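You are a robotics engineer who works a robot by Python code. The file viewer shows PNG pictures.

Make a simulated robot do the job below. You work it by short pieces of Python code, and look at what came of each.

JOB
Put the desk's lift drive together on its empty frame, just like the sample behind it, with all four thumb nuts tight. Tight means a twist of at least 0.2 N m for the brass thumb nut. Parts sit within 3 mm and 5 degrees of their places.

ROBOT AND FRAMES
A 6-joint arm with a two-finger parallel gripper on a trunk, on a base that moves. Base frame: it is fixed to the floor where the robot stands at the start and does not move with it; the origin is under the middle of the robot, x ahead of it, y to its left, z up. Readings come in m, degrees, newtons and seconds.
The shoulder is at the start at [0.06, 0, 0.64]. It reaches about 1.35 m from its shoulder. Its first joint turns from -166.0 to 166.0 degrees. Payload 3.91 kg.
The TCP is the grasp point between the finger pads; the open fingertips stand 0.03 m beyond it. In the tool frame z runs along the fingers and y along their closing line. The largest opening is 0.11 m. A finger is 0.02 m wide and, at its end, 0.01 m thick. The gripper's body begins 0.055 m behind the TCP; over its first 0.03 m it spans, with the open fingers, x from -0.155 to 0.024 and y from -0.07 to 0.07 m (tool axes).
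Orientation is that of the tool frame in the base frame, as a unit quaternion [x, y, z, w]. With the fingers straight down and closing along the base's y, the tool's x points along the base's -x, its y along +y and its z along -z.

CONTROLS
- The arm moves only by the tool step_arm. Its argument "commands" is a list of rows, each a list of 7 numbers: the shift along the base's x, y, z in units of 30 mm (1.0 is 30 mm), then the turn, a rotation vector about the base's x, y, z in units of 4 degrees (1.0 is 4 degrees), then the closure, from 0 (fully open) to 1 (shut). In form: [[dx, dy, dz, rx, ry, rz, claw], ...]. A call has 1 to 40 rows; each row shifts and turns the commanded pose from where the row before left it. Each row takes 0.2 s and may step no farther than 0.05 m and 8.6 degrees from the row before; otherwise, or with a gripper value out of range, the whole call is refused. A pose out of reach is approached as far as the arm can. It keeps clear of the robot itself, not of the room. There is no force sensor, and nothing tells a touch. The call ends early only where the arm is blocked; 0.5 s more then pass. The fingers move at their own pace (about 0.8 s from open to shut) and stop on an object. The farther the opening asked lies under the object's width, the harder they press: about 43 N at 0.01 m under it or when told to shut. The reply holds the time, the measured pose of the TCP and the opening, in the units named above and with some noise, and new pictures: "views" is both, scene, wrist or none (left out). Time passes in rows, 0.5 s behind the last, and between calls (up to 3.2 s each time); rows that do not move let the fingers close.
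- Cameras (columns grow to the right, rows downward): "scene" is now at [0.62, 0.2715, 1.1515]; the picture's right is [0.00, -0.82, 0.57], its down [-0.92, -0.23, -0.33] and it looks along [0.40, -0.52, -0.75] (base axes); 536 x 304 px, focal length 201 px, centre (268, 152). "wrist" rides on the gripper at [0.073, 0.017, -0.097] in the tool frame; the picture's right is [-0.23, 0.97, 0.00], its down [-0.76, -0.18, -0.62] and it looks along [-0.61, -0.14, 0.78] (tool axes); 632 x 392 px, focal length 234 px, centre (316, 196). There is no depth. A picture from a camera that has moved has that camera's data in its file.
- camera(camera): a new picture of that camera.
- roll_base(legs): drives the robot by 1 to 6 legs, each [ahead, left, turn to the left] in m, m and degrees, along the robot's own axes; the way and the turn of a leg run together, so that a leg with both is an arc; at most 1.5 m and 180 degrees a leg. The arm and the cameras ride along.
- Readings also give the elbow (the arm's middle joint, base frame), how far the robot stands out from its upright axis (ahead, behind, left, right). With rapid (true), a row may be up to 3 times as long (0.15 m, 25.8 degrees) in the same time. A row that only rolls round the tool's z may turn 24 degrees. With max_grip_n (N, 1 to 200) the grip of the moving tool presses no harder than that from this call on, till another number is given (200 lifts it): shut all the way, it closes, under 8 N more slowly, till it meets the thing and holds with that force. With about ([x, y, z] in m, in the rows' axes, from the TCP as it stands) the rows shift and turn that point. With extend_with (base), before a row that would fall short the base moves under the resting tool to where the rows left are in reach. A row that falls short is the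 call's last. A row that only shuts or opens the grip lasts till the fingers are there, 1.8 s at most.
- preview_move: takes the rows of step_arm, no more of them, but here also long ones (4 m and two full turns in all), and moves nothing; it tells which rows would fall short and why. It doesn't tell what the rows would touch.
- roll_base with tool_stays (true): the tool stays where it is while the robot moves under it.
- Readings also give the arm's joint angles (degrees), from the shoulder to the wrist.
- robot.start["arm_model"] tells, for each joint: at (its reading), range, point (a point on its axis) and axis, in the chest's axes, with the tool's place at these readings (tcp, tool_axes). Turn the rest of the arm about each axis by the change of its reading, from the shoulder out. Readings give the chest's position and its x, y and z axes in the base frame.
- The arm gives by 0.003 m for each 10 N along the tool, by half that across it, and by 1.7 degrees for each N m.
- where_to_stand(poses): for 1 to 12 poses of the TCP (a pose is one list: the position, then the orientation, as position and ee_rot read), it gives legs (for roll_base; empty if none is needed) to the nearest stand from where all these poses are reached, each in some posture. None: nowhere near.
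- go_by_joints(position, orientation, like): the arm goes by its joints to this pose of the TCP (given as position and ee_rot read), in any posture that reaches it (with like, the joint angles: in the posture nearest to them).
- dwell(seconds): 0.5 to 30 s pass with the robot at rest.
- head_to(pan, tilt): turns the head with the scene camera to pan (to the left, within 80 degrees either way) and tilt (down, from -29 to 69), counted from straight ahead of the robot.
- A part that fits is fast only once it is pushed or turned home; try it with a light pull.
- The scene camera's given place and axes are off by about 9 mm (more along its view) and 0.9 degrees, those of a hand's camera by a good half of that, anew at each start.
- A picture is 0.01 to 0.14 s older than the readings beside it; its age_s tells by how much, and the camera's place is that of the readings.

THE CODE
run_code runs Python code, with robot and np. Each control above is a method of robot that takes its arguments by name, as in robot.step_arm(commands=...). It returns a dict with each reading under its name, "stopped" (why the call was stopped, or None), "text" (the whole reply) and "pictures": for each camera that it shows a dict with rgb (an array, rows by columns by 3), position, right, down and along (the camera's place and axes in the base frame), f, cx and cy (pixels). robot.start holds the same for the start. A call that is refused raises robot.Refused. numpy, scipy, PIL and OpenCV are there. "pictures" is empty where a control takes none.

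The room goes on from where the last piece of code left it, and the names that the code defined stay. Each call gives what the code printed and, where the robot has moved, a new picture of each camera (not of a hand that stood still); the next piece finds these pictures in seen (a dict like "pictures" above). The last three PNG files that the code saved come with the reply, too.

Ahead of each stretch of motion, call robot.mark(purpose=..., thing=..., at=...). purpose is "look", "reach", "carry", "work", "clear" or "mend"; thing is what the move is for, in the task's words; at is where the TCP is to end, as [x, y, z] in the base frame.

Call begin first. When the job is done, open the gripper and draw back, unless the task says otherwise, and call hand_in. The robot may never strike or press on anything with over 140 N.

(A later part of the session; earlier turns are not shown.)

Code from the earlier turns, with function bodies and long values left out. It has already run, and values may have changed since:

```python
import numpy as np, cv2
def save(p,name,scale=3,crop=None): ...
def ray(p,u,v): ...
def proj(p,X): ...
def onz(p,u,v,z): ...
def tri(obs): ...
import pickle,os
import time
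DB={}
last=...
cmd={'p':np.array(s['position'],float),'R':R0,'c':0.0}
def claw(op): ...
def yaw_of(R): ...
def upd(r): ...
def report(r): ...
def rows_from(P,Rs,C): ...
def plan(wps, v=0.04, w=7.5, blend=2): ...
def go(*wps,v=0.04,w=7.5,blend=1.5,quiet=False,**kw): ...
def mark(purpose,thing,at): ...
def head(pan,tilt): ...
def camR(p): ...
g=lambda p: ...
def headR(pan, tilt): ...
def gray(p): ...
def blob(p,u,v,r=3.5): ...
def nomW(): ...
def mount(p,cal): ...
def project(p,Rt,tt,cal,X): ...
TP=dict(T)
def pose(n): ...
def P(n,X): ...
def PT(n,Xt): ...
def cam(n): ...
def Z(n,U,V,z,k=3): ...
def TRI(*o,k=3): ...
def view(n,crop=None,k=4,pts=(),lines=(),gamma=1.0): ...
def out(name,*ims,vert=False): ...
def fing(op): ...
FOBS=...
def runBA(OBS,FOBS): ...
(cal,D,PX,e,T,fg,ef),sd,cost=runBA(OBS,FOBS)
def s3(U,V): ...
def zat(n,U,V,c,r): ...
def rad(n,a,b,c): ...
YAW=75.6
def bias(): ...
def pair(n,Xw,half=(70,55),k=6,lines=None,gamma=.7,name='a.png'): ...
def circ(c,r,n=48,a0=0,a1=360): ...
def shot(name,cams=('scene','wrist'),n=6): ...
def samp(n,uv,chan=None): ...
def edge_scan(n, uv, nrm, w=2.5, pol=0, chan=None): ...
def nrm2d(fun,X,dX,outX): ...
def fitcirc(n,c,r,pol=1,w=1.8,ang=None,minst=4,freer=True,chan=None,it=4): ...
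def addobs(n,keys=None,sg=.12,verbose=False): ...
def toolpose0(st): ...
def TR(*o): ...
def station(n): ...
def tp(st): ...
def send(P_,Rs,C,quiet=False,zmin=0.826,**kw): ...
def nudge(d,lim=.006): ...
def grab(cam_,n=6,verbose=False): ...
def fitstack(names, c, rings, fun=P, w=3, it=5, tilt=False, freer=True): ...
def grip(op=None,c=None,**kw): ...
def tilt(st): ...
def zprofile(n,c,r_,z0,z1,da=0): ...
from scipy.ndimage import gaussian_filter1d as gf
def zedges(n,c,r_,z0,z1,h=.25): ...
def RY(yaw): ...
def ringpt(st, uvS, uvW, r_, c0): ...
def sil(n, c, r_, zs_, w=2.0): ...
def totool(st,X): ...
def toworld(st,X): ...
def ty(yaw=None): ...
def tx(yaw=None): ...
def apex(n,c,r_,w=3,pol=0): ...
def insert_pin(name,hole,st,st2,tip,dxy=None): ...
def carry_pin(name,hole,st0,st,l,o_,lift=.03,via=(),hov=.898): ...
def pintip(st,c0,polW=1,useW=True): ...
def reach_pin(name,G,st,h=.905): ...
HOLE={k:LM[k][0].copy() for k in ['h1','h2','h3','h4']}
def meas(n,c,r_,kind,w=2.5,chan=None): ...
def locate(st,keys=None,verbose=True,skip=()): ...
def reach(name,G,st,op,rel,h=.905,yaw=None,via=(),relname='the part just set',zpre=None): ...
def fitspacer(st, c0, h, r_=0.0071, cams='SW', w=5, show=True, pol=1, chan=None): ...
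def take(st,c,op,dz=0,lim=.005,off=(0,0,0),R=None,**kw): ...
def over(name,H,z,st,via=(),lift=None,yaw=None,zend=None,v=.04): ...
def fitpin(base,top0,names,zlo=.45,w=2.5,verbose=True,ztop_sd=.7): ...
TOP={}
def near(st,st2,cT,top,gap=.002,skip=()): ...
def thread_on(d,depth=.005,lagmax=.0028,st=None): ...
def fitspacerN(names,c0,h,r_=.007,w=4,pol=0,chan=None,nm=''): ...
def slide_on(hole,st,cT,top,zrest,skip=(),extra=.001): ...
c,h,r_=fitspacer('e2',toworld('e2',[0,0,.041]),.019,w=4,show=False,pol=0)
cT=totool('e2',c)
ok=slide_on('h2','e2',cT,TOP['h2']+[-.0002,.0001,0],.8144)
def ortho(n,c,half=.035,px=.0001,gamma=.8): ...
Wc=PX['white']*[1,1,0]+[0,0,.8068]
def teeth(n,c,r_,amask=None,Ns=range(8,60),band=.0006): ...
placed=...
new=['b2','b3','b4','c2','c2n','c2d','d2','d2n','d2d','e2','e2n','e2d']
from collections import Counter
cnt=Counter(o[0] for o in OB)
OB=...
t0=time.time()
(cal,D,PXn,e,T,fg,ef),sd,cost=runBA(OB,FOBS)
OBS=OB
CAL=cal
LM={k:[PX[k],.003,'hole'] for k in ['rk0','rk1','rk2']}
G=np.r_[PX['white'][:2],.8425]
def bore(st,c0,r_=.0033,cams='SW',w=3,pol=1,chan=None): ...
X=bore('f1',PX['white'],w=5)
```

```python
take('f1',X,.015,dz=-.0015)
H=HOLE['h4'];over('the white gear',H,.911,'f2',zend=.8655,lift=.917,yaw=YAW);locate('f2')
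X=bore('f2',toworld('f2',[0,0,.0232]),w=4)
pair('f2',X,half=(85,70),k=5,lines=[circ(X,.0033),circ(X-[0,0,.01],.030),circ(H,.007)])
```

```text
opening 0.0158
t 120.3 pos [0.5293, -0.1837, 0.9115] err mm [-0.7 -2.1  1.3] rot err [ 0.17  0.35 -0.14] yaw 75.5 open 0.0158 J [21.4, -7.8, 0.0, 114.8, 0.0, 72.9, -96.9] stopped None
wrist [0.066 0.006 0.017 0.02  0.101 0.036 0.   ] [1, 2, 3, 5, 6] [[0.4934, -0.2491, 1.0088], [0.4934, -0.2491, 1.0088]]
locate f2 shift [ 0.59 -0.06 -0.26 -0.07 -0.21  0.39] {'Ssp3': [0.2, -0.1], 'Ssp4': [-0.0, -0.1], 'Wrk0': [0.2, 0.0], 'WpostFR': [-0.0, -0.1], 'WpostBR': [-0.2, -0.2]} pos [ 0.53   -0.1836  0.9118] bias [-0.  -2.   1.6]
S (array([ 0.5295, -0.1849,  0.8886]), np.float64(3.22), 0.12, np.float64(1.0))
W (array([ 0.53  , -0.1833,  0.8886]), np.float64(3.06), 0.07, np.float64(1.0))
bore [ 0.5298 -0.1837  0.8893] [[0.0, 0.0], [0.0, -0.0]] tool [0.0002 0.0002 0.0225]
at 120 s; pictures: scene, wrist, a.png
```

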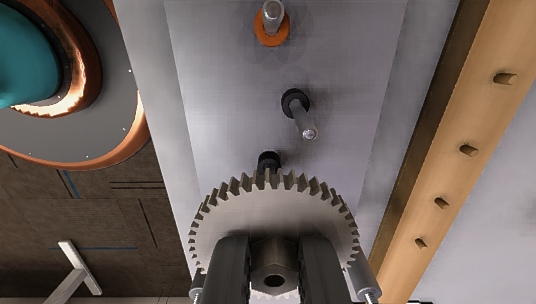

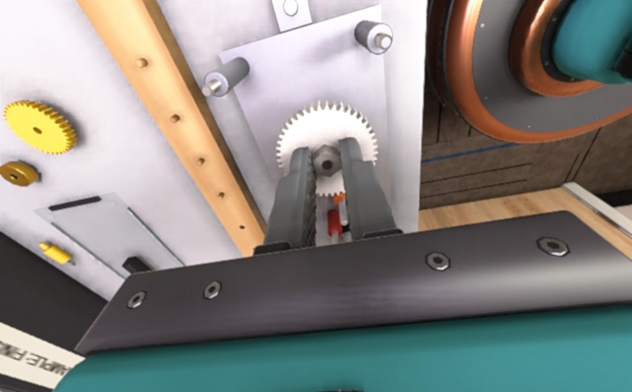

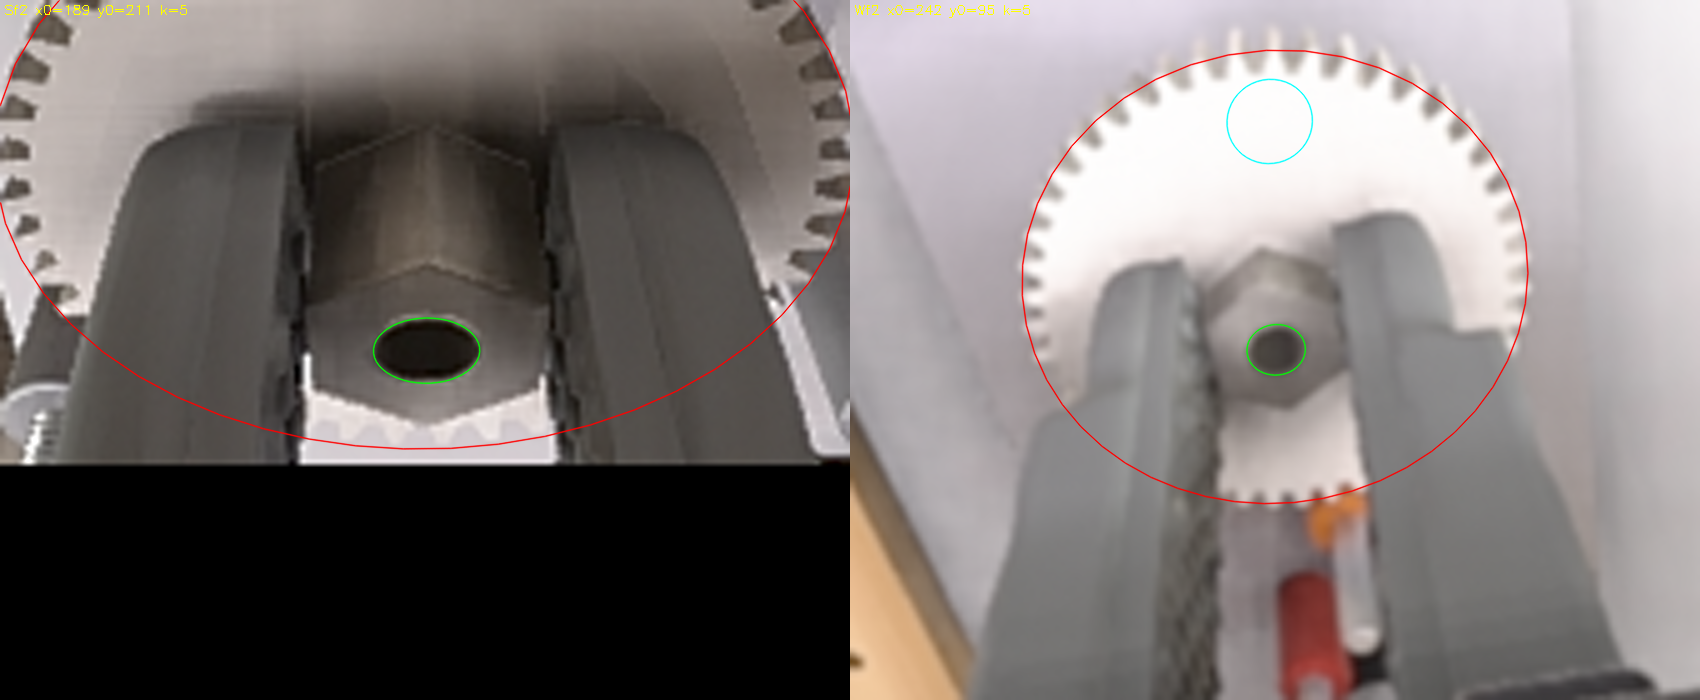

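```python
cT=totool('f2',X)+[0,0,.018]
ok=slide_on('h4','f2',cT,TOP['h4']+[.0001,0,0],.8244,extra=.0008);print(ok)
st='f2d' if 'Sf2d' in DB else 'f2n'
pair(st,toworld(st,[0,0,.028]),half=(85,70),k=5)
```

```text
wrist [0.009 0.015 0.01  0.007 0.006 0.054 0.   ] [2, 3, 4, 6] [[0.495, -0.2468, 1.0035], [0.495, -0.2468, 1.0035]]
locate f2n shift [-0.17  0.07 -0.29  0.    0.08  0.56] {'Ssp3': [0.2, -0.2], 'Ssp4': [-0.1, -0.1], 'Wrk0': [0.3, 0.1], 'WpostFR': [0.0, -0.2], 'WpostBR': [-0.1, -0.2]} pos [ 0.5299 -0.1807  0.9064] bias [ 0.1 -1.1  2.5]
offset mm [-0.14 -0.9  -2.96]
lag mm -1.2
t 123.6 pos [0.5295, -0.183, 0.8652] err mm [-0.1 -2.5  3.7] rot err [ 0.15  0.19 -0.14] yaw 75.5 open 0.0158 J [21.3, -6.7, 0.0, 118.8, 0.0, 67.8, -96.8] stopped None
locate f2d shift [-0.11  0.65 -0.83  0.02  0.13 -0.04] {'SpostBR': [0.1, -0.0], 'Ssp3': [0.1, -0.4], 'WpostFR': [0.2, -0.2], 'WpostBR': [-0.1, -0.1]} pos [ 0.529  -0.1823  0.8649] bias [-0.5 -1.8  3.4]
bottom - seat mm [-0.5836 -0.6823  0.0646]
True
at 124 s; pictures: scene, wrist, a.png
```

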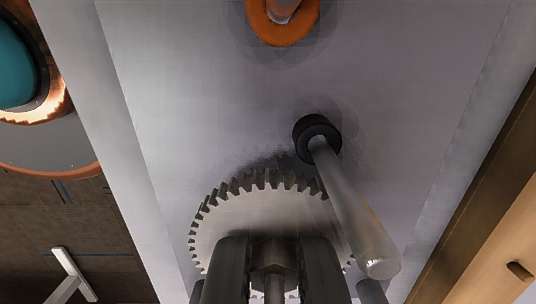

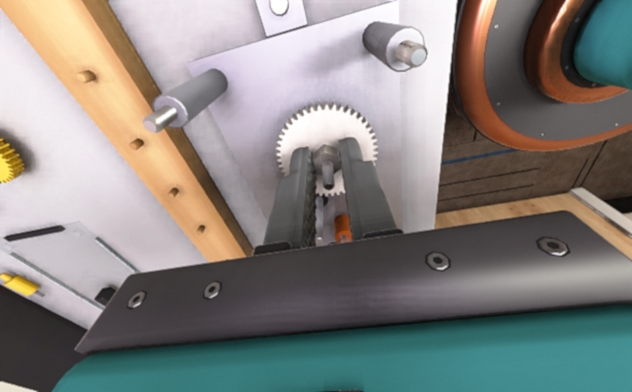

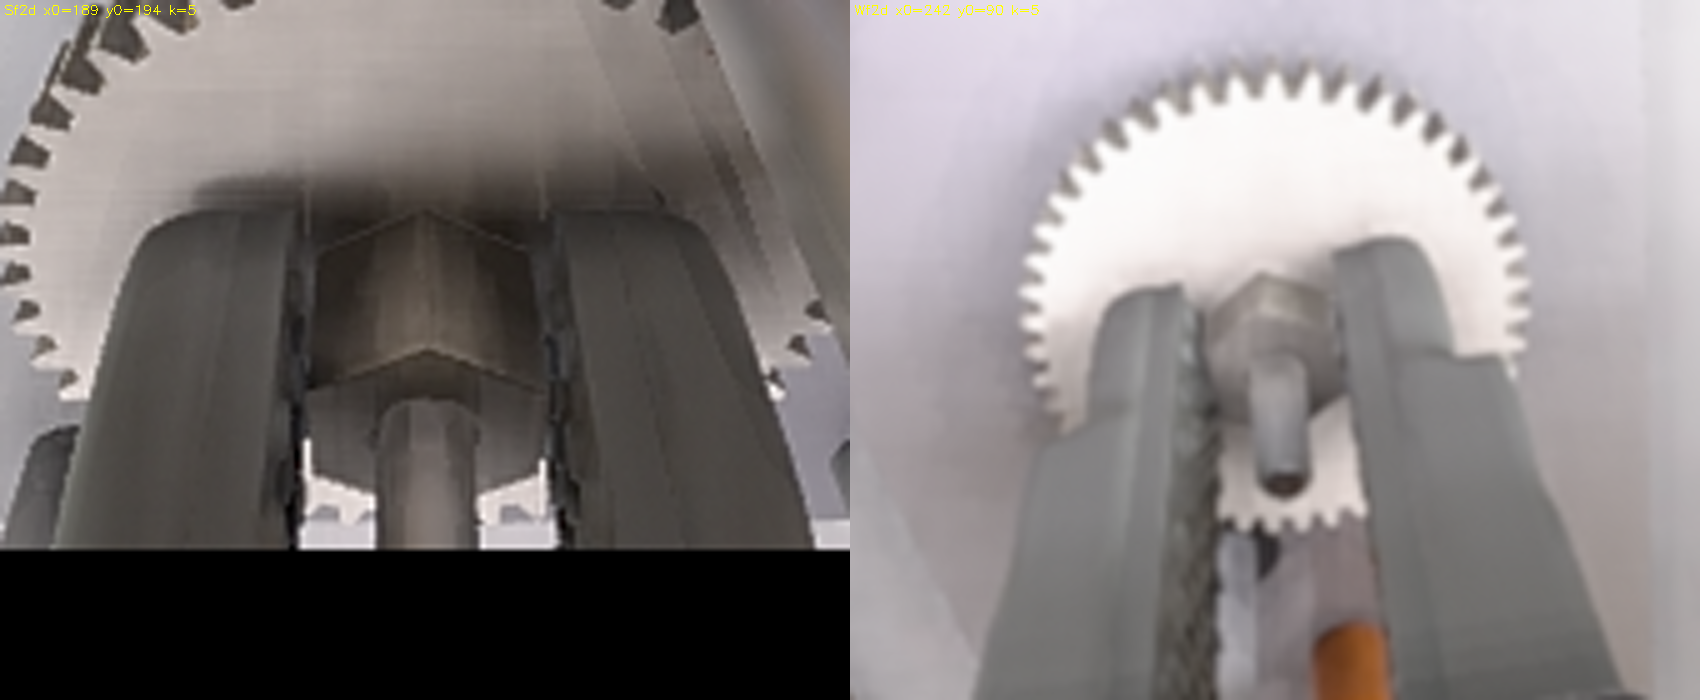

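```python
LM.pop('sp4')
G=np.r_[PX['blue'][:2],.845]
B=np.array([-.001,-.001,.0003])
reach('the blue gear',G,'g1',.074,.028,h=.922,relname='the white gear',via=[[.62,-.27,.922]],zpre=.88)
X=bore('g1',PX['blue'],w=7)
pair('g1',X,half=(110,70),k=4,lines=[circ(X,.0033),circ(X,.0281)])
```

```text
t 128.3 pos [0.8125, -0.4644, 0.8487] err mm [-1.2 -1.6  4. ] rot err [-0.12 -0.02 -0.3 ] yaw 75.3 open 0.0739 J [31.7, 29.6, 0.0, 72.9, 0.1, 76.9, -107.1] stopped None
locate g1 shift [0. 0. 0. 0. 0. 0.] {} pos [ 0.8129 -0.4638  0.8494] bias [-0.7 -1.   4.7]
S (array([ 0.8139, -0.4661,  0.8161]), np.float64(3.19), 0.08, np.float64(1.0))
W (array([ 0.8141, -0.4658,  0.8161]), np.float64(2.96), 0.05, np.float64(1.0))
bore [ 0.814  -0.4659  0.8162] [[0.1, 0.0], [0.1, -0.0]] tool [ 0.0017 -0.0013  0.0332]
at 128 s; pictures: scene, wrist, a.png
```

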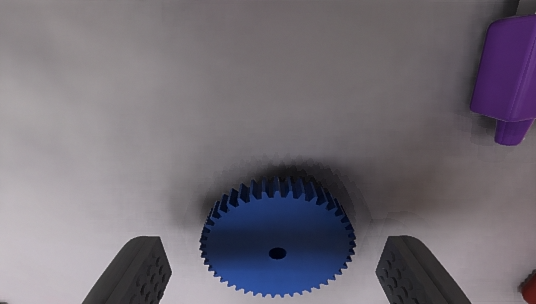

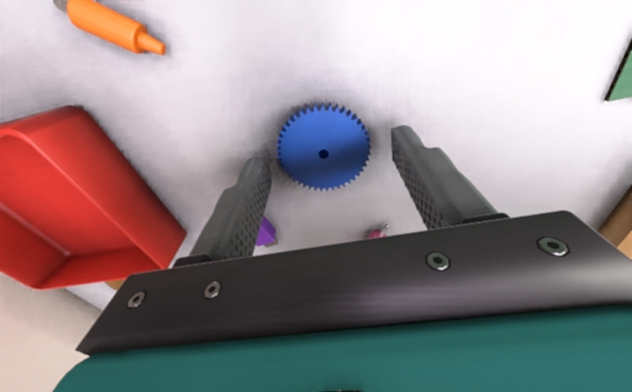

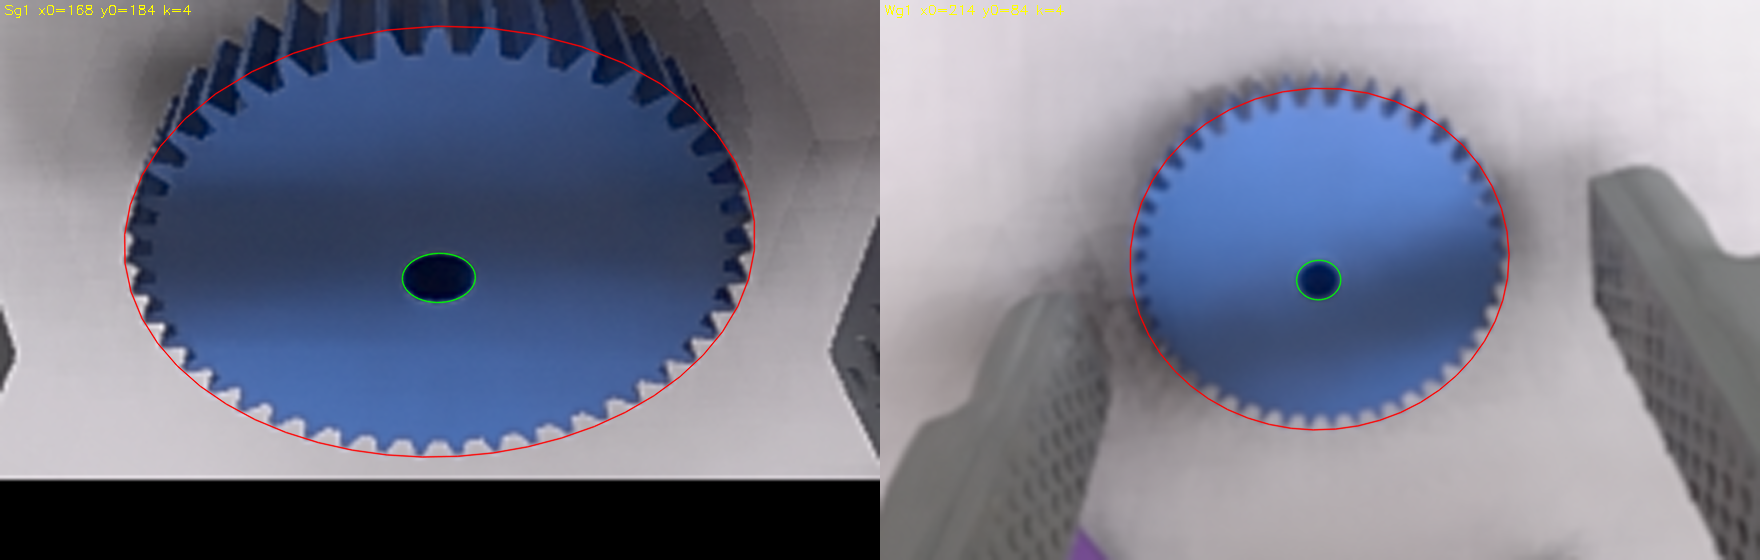

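```python
def take(st,c,op,dz=0,lim=.005,off=(0,0,0),R=None,**kw):
    d=np.asarray(c)+off-tp(st)[1];d[2]=dz;p=nudge(d,lim);R=cmd['R'] if R is None else R;p0=cmd['p'];c0=cmd['c']
    n=max(1,int(np.ceil(abs(dz)/.005)));P_=[p0+(p-p0)*(i+1)/n for i in range(n)]+[p,p];C=[c0+(claw(op+.011)-c0)*(i+1)/n for i in range(n)]+[claw(op+.004),claw(max(op-.012,0))]
    send(P_,[R]*len(P_),C,quiet=True,**kw);print('opening',last['opening'])
    assert op-.0037<last['opening']<op+.002,last['opening']
take('g1',X,.056,dz=-.009)
H=HOLE['h3'];over('the blue gear',H,.911,'g2',zend=.8657,lift=.922);locate('g2')
X=bore('g2',toworld('g2',[0,0,.0242]),w=5)
pair('g2',X,half=(110,80),k=4,lines=[circ(X,.0033),circ(X,.0281),circ(H,.007)])
```

```text
opening 0.0503
Traceback (most recent call last):
  File "code67", line 7, in <module>
    take('g1',X,.056,dz=-.009)
    ~~~~^^^^^^^^^^^^^^^^^^^^^^
  File "code67", line 6, in take
    assert op-.0037<last['opening']<op+.002,last['opening']
           ^^^^^^^^^^^^^^^^^^^^^^^^^^^^^^^^
AssertionError: 0.0503
at 130 s; pictures: scene, wrist
```

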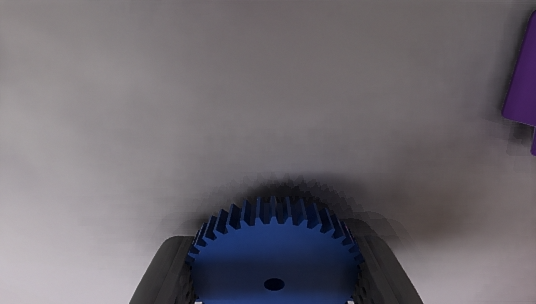

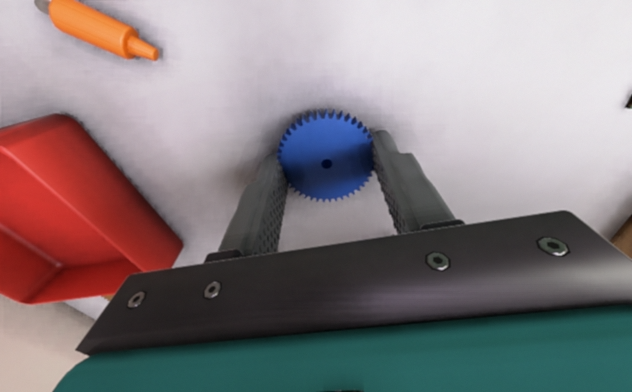

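```python
H=HOLE['h3'];over('the blue gear',H,.911,'g2',zend=.8657,lift=.922);locate('g2')
X=bore('g2',toworld('g2',[0,0,.0242]),w=5)
pair('g2',X,half=(110,80),k=4,lines=[circ(X,.0033),circ(X,.0281),circ(H,.007)])
```

```text
t 134.0 pos [0.5515, -0.151, 0.9127] err mm [-0.6 -1.6  2.5] rot err [ 0.08  0.28 -0.14] yaw 75.5 open 0.0503 J [17.2, -7.0, 0.0, 113.9, 0.1, 72.9, -92.6] stopped None
wrist [0.072 0.008 0.029 0.008 0.049 0.116 0.   ] [1, 2, 3, 4, 6] [[0.5151, -0.2178, 1.0092], [0.5151, -0.2178, 1.0092]]
locate g2 shift [-0.21  0.69 -0.54  0.13  0.32  0.02] {'Srk0': [-0.0, -0.1], 'Ssp3': [-0.2, -0.0], 'WpostBL': [-0.4, -0.0]} pos [ 0.5507 -0.1504  0.9123] bias [-1.4 -1.   2.1]
S None
W (array([ 0.5509, -0.1503,  0.8881]), np.float64(3.05), 0.03, np.float64(1.0))
bore [ 0.5375 -0.181   0.9444] [[0.0, 0.0]] tool [ 0.0329  0.0052 -0.0322]
Traceback (most recent call last):
  File "code68", line 4, in <module>
    pair('g2',X,half=(110,80),k=4,lines=[circ(X,.0033),circ(X,.0281),circ(H,.007)])
    ~~~~^^^^^^^^^^^^^^^^^^^^^^^^^^^^^^^^^^^^^^^^^^^^^^^^^^^^^^^^^^^^^^^^^^^^^^^^^^^
  File "code19", line 8, in pair
    ims.append(view(m,(u-half[0],v-half[1],u+half[0],v+half[1]),k,lines=[P(m,L) for L in (lines or [])],gamma=gamma))
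               ~~~~^^^^^^^^^^^^^^^^^^^^^^^^^^^^^^^^^^^^^^^^^^^^^^^^^^^^^^^^^^^^^^^^^^^^^^^^^^^^^^^^^^^^^^^^^^^^^^^^^
  File "code16", line 19, in view
    im=np.clip(cv2.resize(im,None,fx=k,fy=k,interpolation=cv2.INTER_CUBIC),0,255).astype(np.uint8).copy()
               ~~~~~~~~~~^^^^^^^^^^^^^^^^^^^^^^^^^^^^^^^^^^^^^^^^^^^^^^^^^
cv2.error: OpenCV(4.12.0) /io/opencv/modules/imgproc/src/resize.cpp:4208: error: (-215:Assertion failed) !ssize.empty() in function 'resize'
at 134 s; pictures: scene, wrist
```

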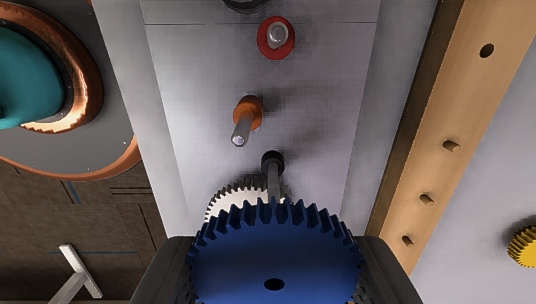

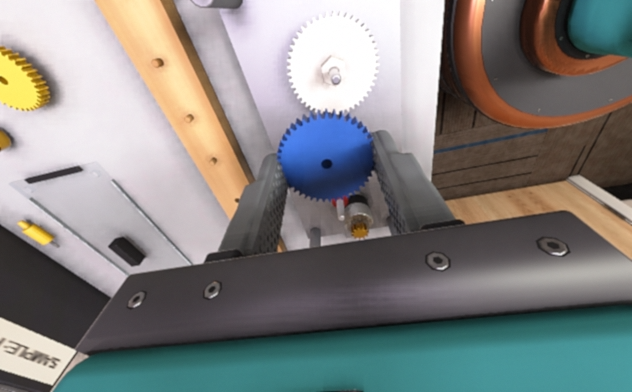

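```python
def bore(st,c0,r_=.0032,cams='SW',w=3,pol=1,chan=None):
    o=[]
    for ch in cams:
        f_=fitcirc(ch+st,c0,r_,pol=pol,w=w,it=5,chan=chan,minst=1.5);print(ch,None if f_ is None else (f_['c'],round(f_['r']*1e3,2),round(f_['rms'],2),round(f_['frac'],2)))
        if f_: o.append((ch+st,*f_['uv']))
    assert len(o)==2
    X,e_=TR(*o);print('bore',X,e_,'tool',totool(st,X));return X
X=bore('g2',TR(('Sg2',274,284.5),('Wg2',327,163.5))[0],w=2.5,chan=[0,0,1])
l,o_,r_=sil('Sg2',HOLE['h3'],.003,np.arange(.828,.846,.002),2.5);print('pin3 lateral',(o_*1000).round(2))
for k,n in [('h2','Sg2'),('h4','Wg2')]: fitpin(HOLE[k],TOP[k],[n],ztop_sd=.1,zlo=.65)
out('a.png',view('Sg2',(190,80,370,304),4,gamma=.7,lines=[P('Sg2',L) for L in [circ(X,.0033),circ(X,.0281),circ(H,.007),circ(TOP['h2'],.00235)]]),view('Wg2',(250,0,410,224),4,lines=[P('Wg2',L) for L in [circ(X,.0033),circ(X,.0281),circ(TOP['h4'],.00235),circ(HOLE['h4']+[0,0,.018],.030)]]))
```

```text
S (array([ 0.5502, -0.1517,  0.8901]), np.float64(3.18), 0.07, np.float64(1.0))
W (array([ 0.5504, -0.1514,  0.8901]), np.float64(2.98), 0.03, np.float64(1.0))
bore [ 0.5503 -0.1514  0.8902] [[0.1, 0.0], [0.1, -0.0]] tool [0.0011 0.0001 0.022 ]
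pin3 lateral [ 0.05 -0.02 -0.03  0.37  0.41   nan  0.15  0.17 -0.05 -0.03]
pin top [ 0.5483 -0.112   0.8632] lean mm [ 0.37  0.79 48.59] rms 0.14
pin top [ 0.5283 -0.1818  0.863 ] lean mm [-1.19 -0.07 48.6 ] rms 0.10
at 134 s; pictures: a.png
```

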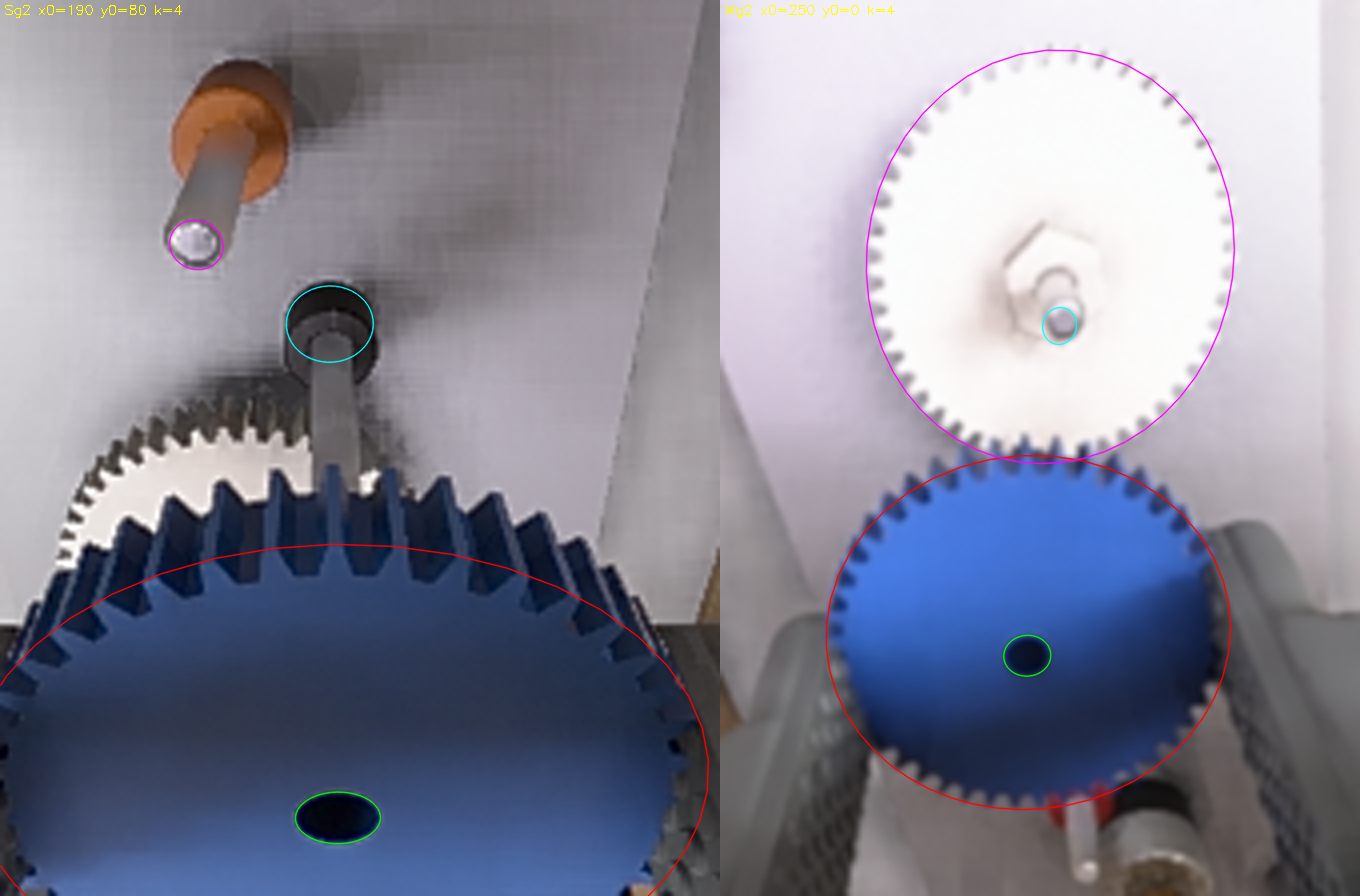

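```python
t3=fitpin(HOLE['h3'],TOP['h3'],['Sf2','Sf2n','We2','We2n','We2d'],ztop_sd=.2,zlo=.5)
t2=fitpin(HOLE['h2'],TOP['h2'],['Sg2','Sf2','Sf2n'],ztop_sd=.2,zlo=.55)
ns=['Sf2','Sf2n','Sf2d','We2','We2n','We2d']
out('a.png',*[view(n,(*(P(n,t3)-24),*(P(n,t3)+24)),6,lines=[P(n,circ(t3,.00235))],gamma=.7) for n in ns])
```

```text
pin top [ 0.5516 -0.1489  0.8633] lean mm [ 0.13  0.67 48.77] rms 0.25
pin top [ 0.548  -0.1125  0.8621] lean mm [ 0.1   0.32 47.49] rms 0.19
at 134 s; pictures: a.png
```

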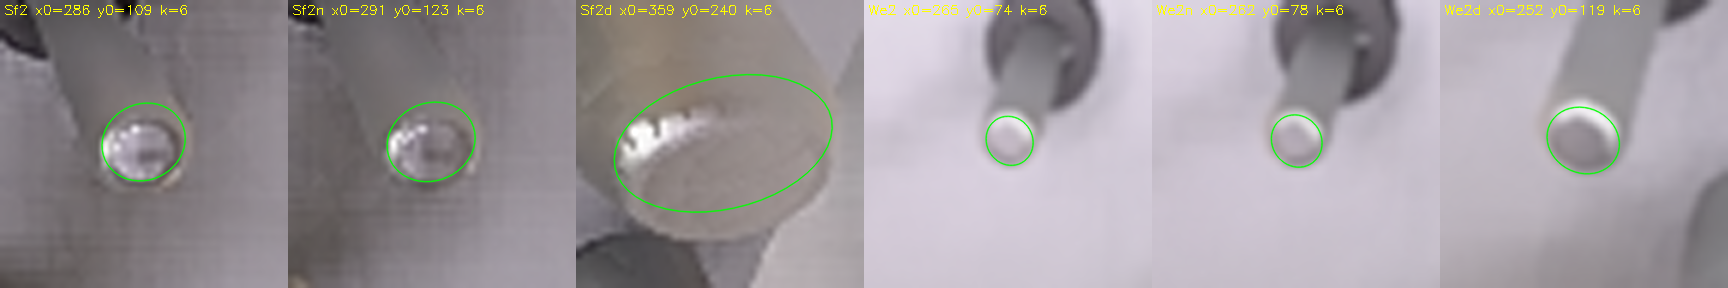

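```python
def near(st,st2,cT,top,gap=.002,skip=(),yaw=None):
    Rt,tt=tp(st);Rn=Rt if yaw is None else (RY(yaw)*cmd['R'].inv()).as_matrix()@Rt
    d=top-(tt+Rn@cT)+[0,0,gap];wp=dict(p=nudge(d),v=.006,w=5)
    if yaw is not None: wp['yaw']=yaw
    go(wp,blend=1,quiet=True)
    shot(st2);locate(st2,skip=skip);d=top-toworld(st2,cT);print('offset mm',(d*1000).round(2));return d
cT=totool('g2',X)+[0,0,.017];top=TOP['h3']+[.0001,.00025,0]
d=near('g2','g3',cT,top,yaw=68)
l,o_,r_=sil('Sg3',HOLE['h3'],.003,np.arange(.828,.844,.002),2.5);print('pin3 lateral',(o_*1000).round(2))
ok=thread_on(d,st='g3')
if ok:
    z0=cmd['p'][2]-(top[2]-.005-.8325)   # small stage level with the white gear's top
    xy=cmd['p'][:2].copy()
    go(dict(p=[*xy,z0+.002],v=.012),dict(p=[*xy,z0-.0035],v=.003),blend=1)
    shot('g4');locate('g4');print('bottom above plate',(toworld('g4',cT)-H)*1000)
    out('a.png',view('Sg4',(170,100,380,304),4,gamma=.7),view('Wg4',(240,10,420,224),4))
```

```text
wrist [0.128 0.121 0.008 0.108 0.012 0.008 0.   ] [2, 4, 5, 6] [[0.509, -0.2094, 1.0001], [0.509, -0.2094, 1.0001]]
locate g3 shift [-0.25  0.59 -0.42  0.14  0.55  0.24] {'Srk0': [-0.1, -0.1], 'Ssp3': [-0.0, 0.1], 'WpostBL': [-0.6, 0.1]} pos [ 0.5528 -0.149   0.9033] bias [-0.7 -1.6  1.3]
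offset mm [-0.87  0.74 -1.22]
pin3 lateral [-0.12 -0.1   0.42  0.09 -0.16  0.08 -0.6    nan  0.26]
lag mm -0.4
t 138.1 pos [0.5522, -0.1478, 0.8686] err mm [-0.4 -1.1  1.9] rot err [ 0.05  0.12 -0.02] yaw 68.0 open 0.0503 J [16.7, -5.8, 0.0, 117.6, -0.1, 68.0, -84.7] stopped None
locate g4 shift [0. 0. 0. 0. 0. 0.] {} pos [ 0.553  -0.1475  0.8686] bias [ 0.3 -0.8  1.9]
bottom above plate [ 1.028   1.0429 15.0828]
at 138 s; pictures: scene, wrist, a.png
```

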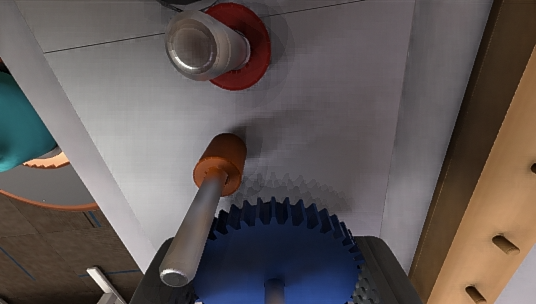

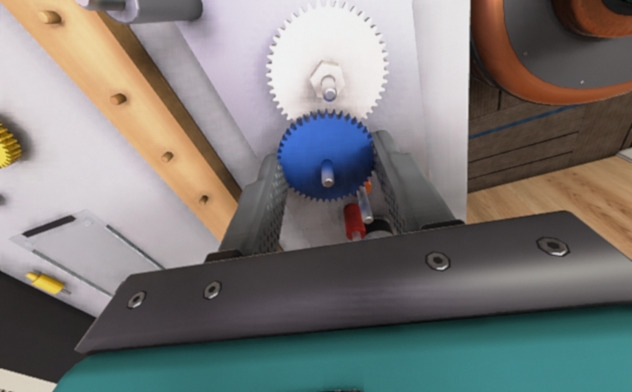

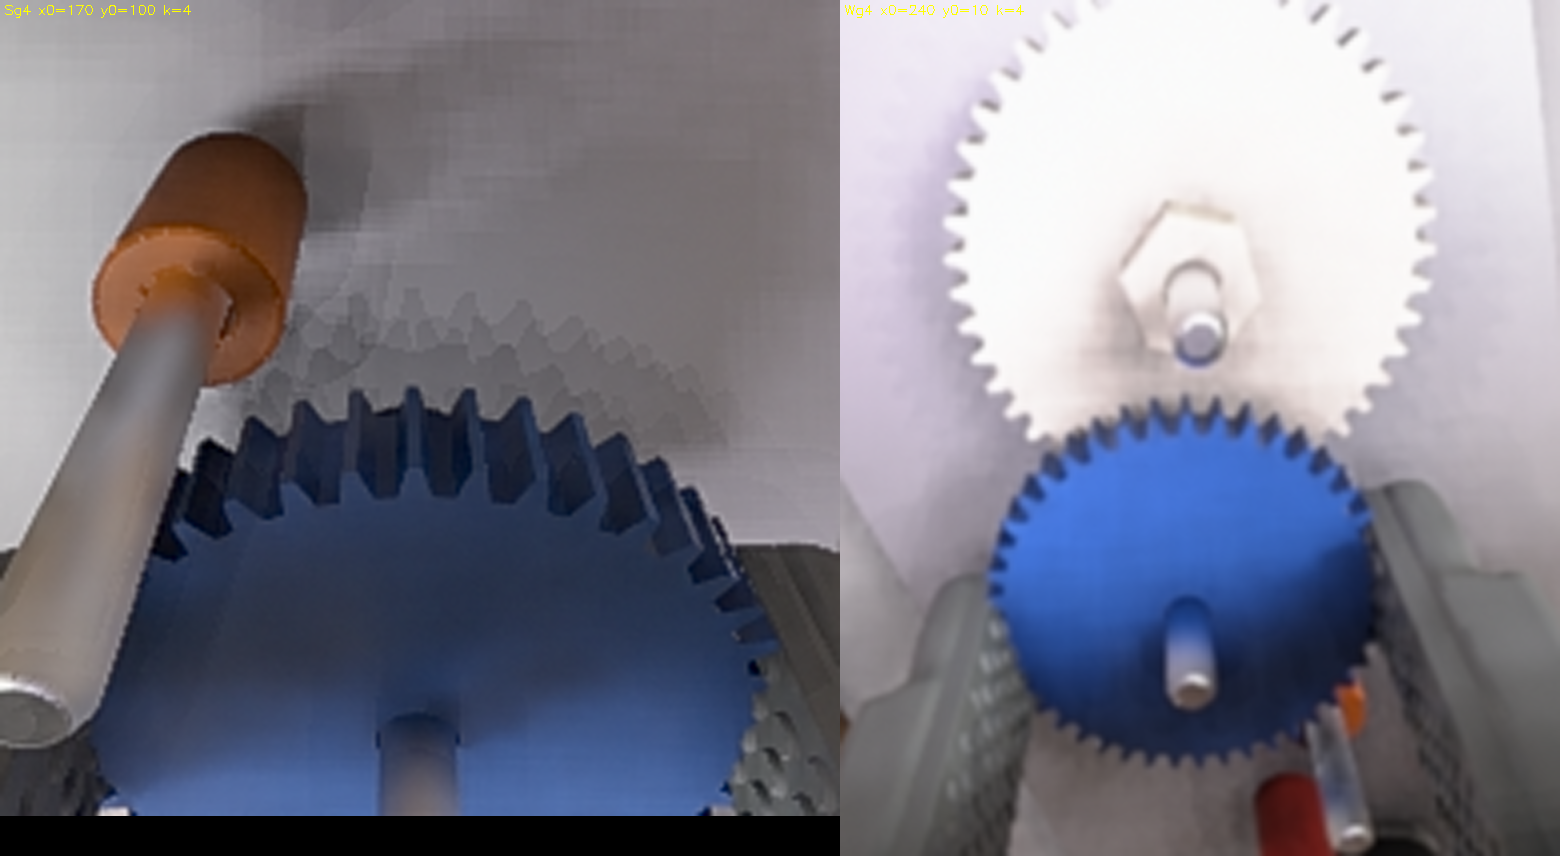

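```python
mark('carry','the blue gear',[H[0],H[1],.8635])
go(dict(p=cmd['p']+[-.0004,-.0004,-.0066],v=.003),blend=1)
shot('g5');print('bottom above plate',(toworld('g5',cT)-H)*1000)
# height check: the pin's top against the gear's top face, in the wrist picture
print('orange base',[(meas(n,HOLE['h2'],.007,'base') or {}).get('c') for n in ['Sg2','Sg3','Sg4','Sg5']])
out('a.png',view('Sg5',(170,100,380,304),4,gamma=.7),view('Wg5',(240,10,420,224),4))
```

```text
t 139.0 pos [0.5526, -0.1483, 0.8627] err mm [ 0.4 -1.2  2.6] rot err [ 0.05  0.12 -0.02] yaw 68.0 open 0.0503 J [16.7, -5.7, 0.0, 118.0, 0.0, 67.4, -84.7] stopped None
bottom above plate [ 0.1747  0.7276 10.4961]
orange base [None, None, None, None]
at 139 s; pictures: scene, wrist, a.png
```

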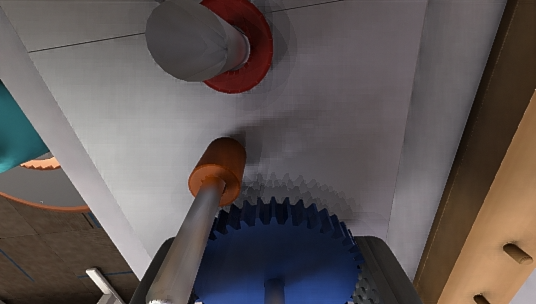

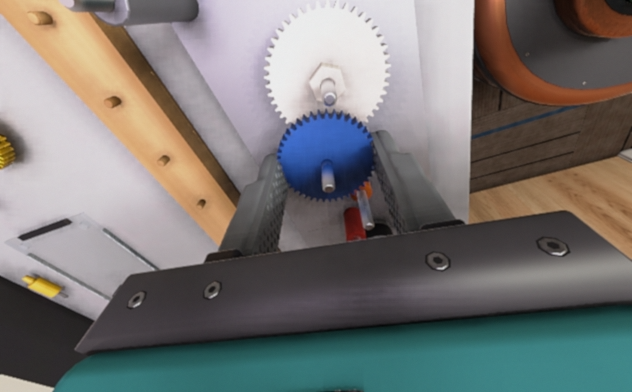

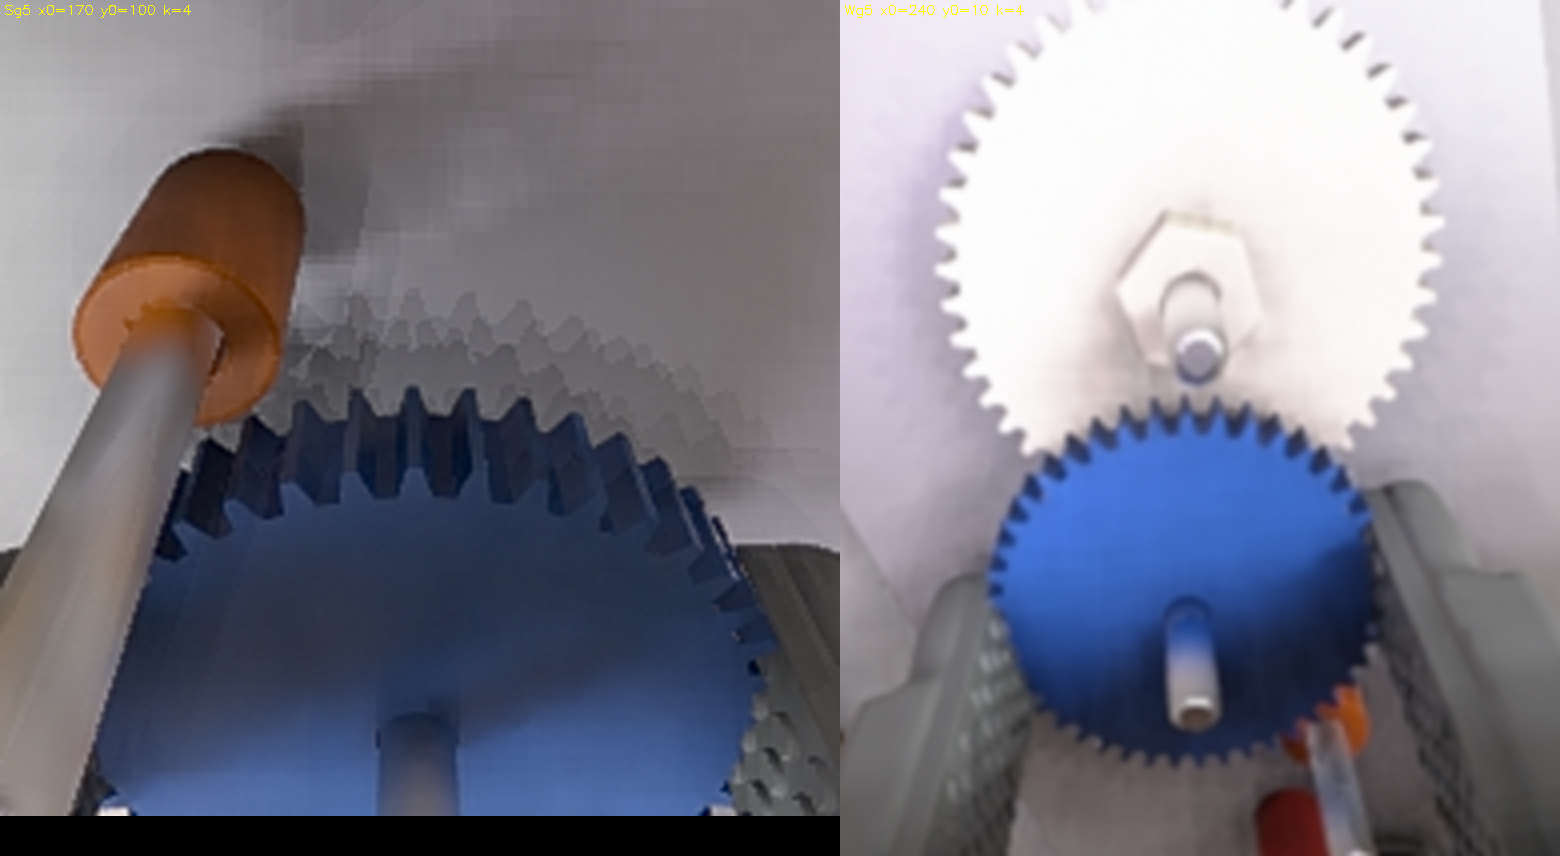

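```python
for k,a,b in [('RL back-left',(592,421),(297,205)),('RL back-right',(752,497),(443,424)),('RL front-right',(720,617),(207,515)),('RL front-left',(527,548),(17,243))]:
    print(k,TRI(('S0',*a),('S1',*b)))
print('charger',TRI(('S0',641,868),('S1b',574,138)),TRI(('S0',684,729),('S1b',692,20)))
print('board',Z('S1',479,497,.806),Z('S1b',609,222,.806))
print('sign foot',TRI(('S0',735,147),('S1',790,194)),Z('S1',670,18,.80),Z('S0',545,3,.80),Z('S1',878,171,.80))
print('cover corners',[Z('S1',*a,.803).round(4) for a in [(686,470),(808,399),(988,678),(910,806)]])
print('green',TR(('Ss1',422,154),('Ws1',255.5,184.5)))
```

```text
RL back-left (array([0.769 , 0.2015, 0.8531]), [[0.1, -0.2], [-0.3, 0.2]])
RL back-right (array([0.7449, 0.1057, 0.8535]), [[-0.1, 0.4], [0.5, -0.5]])
RL front-right (array([0.675 , 0.1235, 0.8558]), [[-0.0, 0.3], [0.5, -0.4]])
RL front-left (array([0.6993, 0.2211, 0.8513]), [[0.0, -0.3], [-0.4, 0.2]])
charger (array([0.5657, 0.1459, 0.8343]), [[0.3, -1.1], [-0.9, 0.9]]) (array([0.621 , 0.1302, 0.8345]), [[-0.3, 0.7], [0.8, -0.8]])
board [0.7467 0.0812 0.806 ] [0.5476 0.1309 0.806 ]
sign foot (array([1.0799, 0.1063, 0.8039]), [[0.0, -0.0], [-0.0, 0.0]]) [1.1175 0.2669 0.8   ] [1.1252 0.2695 0.8   ] [1.2144 0.076  0.8   ]
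cover corners [array([0.8342, 0.0195, 0.803 ]), array([ 0.9422, -0.0095,  0.803 ]), array([ 0.884 , -0.2371,  0.803 ]), array([ 0.7768, -0.211 ,  0.803 ])]
green (array([0.767 , 0.0083, 0.816 ]), [[0.6, 0.0], [0.2, -0.2]])
at 139 s; pictures: none, as the robot has not moved
```

```python
LM.pop('sp3')
G=np.array([.7665,.0085,.845]);B=np.array([-.001,-.001,.001])
reach('the green gear',G,'k1',.066,.064,h=.92,relname='the blue gear',via=[[.68,-.055,.92]],zpre=.882)
X=bore('k1',[.7665,.0085,.816],w=7,chan=[0,1,0])
pair('k1',X,half=(110,70),k=4,lines=[circ(X,.0033),circ(X,.02625)])
```

```text
t 142.7 pos [0.7676, 0.0094, 0.8469] err mm [ 0.1 -0.1  2.9] rot err [ 0.1   0.44 -0.23] yaw 75.4 open 0.0653 J [-0.8, 12.8, 0.0, 98.1, -0.1, 69.0, -74.6] stopped None
locate k1 shift [0. 0. 0. 0. 0. 0.] {} pos [0.768  0.0094 0.8482] bias [ 0.5 -0.1  4.2]
S (array([0.7663, 0.0086, 0.816 ]), np.float64(3.13), 0.06, np.float64(1.0))
W (array([0.7663, 0.0084, 0.816 ]), np.float64(2.95), 0.06, np.float64(1.0))
bore [0.7663 0.0085 0.8159] [[0.1, 0.0], [0.1, -0.0]] tool [0.0012 0.0014 0.0323]
at 143 s; pictures: scene, wrist, a.png
```

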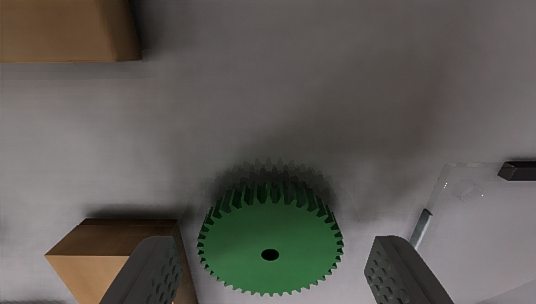

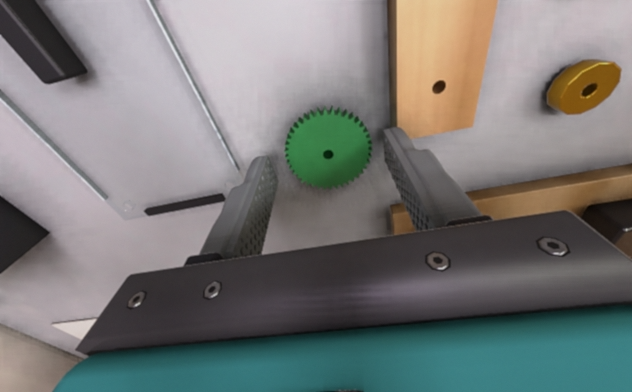

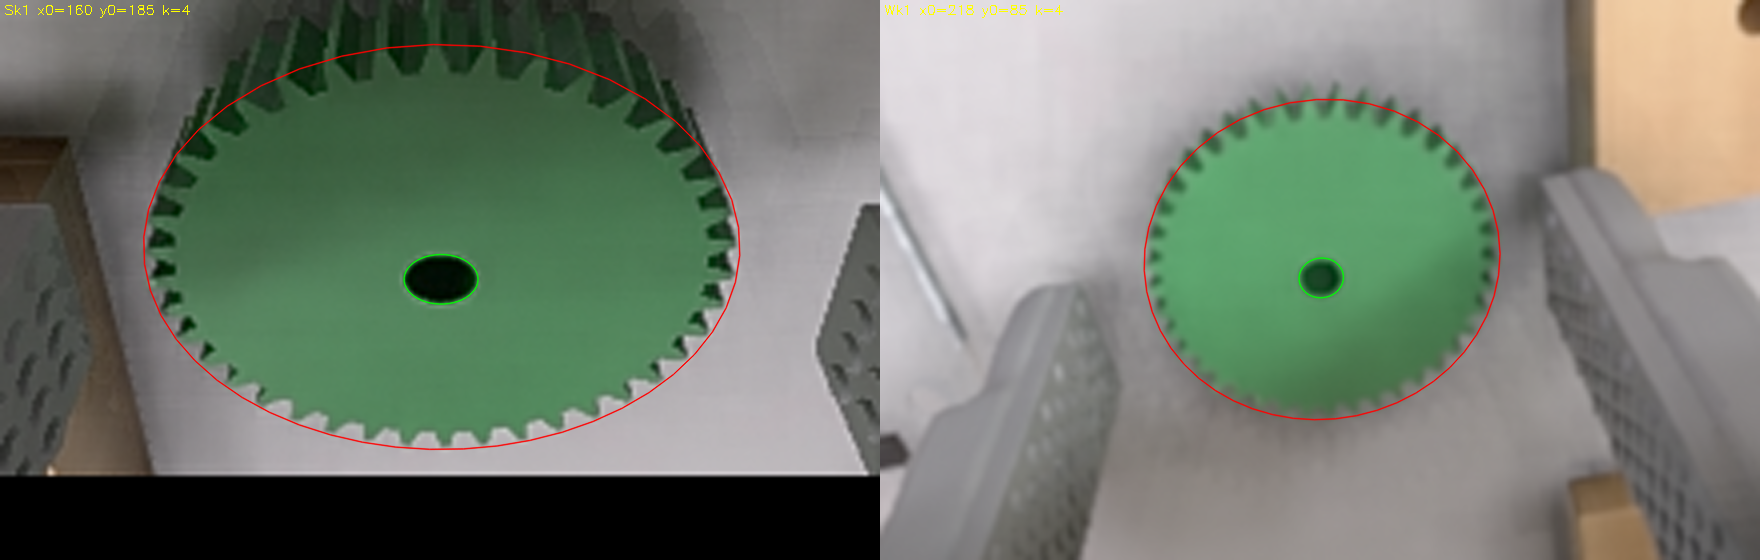

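```python
take('k1',X,.0475,dz=-.007)
H=HOLE['h2'];over('the green gear',H,.912,'k2',zend=.875,lift=.924);locate('k2')
ims=[view('Sk2',(190,60,370,304),4,gamma=.7,lines=[P('Sk2',L) for L in [circ(H,.007),circ(TOP['h1'],.00235),circ(HOLE['h1'],.007)]]),view('Wk2',(250,0,410,244),4,lines=[P('Wk2',L) for L in [circ(TOP['h3'],.00235),circ(HOLE['h3']+[0,0,.027],.0281)]])]
out('a.png',*ims)
X=bore('k2',toworld('k2',[0,0,.0242]),w=6,chan=[0,1,0])
```

```text
opening 0.0358
Traceback (most recent call last):
  File "code75", line 2, in <module>
    take('k1',X,.0475,dz=-.007)
    ~~~~^^^^^^^^^^^^^^^^^^^^^^^
  File "code67", line 6, in take
    assert op-.0037<last['opening']<op+.002,last['opening']
           ^^^^^^^^^^^^^^^^^^^^^^^^^^^^^^^^
AssertionError: 0.0358
at 144 s; pictures: scene, wrist
```

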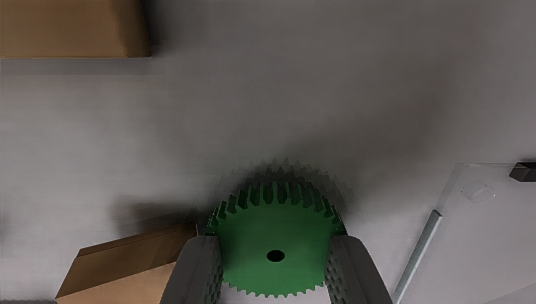

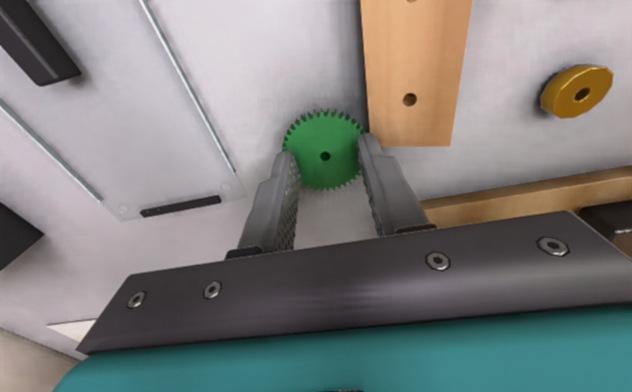

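```python
print(last,cmd['p']);shot('k2');t=tp('k2')[1];print(t,t-cmd['p'],tilt('k2'))
X=bore('k2',TR(('Sk2',276,256),('Wk2',325.5,156))[0],w=3,chan=[0,1,0])
print('rack before',[onz(cam('Wk1'),*a,.8166).round(4) for a in [(439,87),(472,126),(397,100),(497,0),(394,0)]])
print('rack now',[onz(cam('Wk2'),*a,.8166).round(4) for a in [(409.5,99.5),(450,146),(367,100),(472,0),(363,0),(412,-1)]])
print('before S',[onz(cam('Sk1'),*a,.8166).round(4) for a in [(45,256),(130,256)]])
out('a.png',view('Sk2',(40,140,400,304),4,gamma=.6));out('b.png',view('Wk2',(260,0,500,230),5))
```

```text
{'position': [0.7653, 0.0091, 0.8482], 'ee_rot': [-0.614, 0.79, 0.002, -0.001], 'opening': 0.0358, 'head pan, tilt': [0.1, 26.1], 'joint angles': [-0.6, 12.8, 0.0, 98.3, 0.2, 69.1, -75.1], 'time_s': 143.6} [0.7658 0.0086 0.837 ]
[0.7653 0.0099 0.848 ] [-0.0005  0.0013  0.011 ] [0.27 0.55 0.12]
S (array([0.7655, 0.0088, 0.8162]), np.float64(3.15), 0.09, np.float64(1.0))
W (array([0.7655, 0.0091, 0.8162]), np.float64(2.98), 0.05, np.float64(1.0))
bore [0.7655 0.009  0.8164] [[-0.0, -0.0], [-0.0, 0.0]] tool [ 0.0009 -0.0006  0.0316]
rack before [array([0.7017, 0.0003, 0.8166]), array([0.6896, 0.029 , 0.8166]), array([ 0.7216, -0.0034,  0.8166]), array([ 0.675 , -0.0227,  0.8166]), array([ 0.7117, -0.0422,  0.8166])]
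rack now [array([ 0.7133, -0.0003,  0.8166]), array([0.699 , 0.0362, 0.8166]), array([ 0.7324, -0.0101,  0.8166]), array([ 0.6815, -0.0273,  0.8166]), array([ 0.7204, -0.0478,  0.8166]), array([ 0.7028, -0.0389,  0.8166])]
before S [array([0.689 , 0.0291, 0.8166]), array([0.7183, 0.0214, 0.8166])]
at 144 s; pictures: a.png, b.png
```

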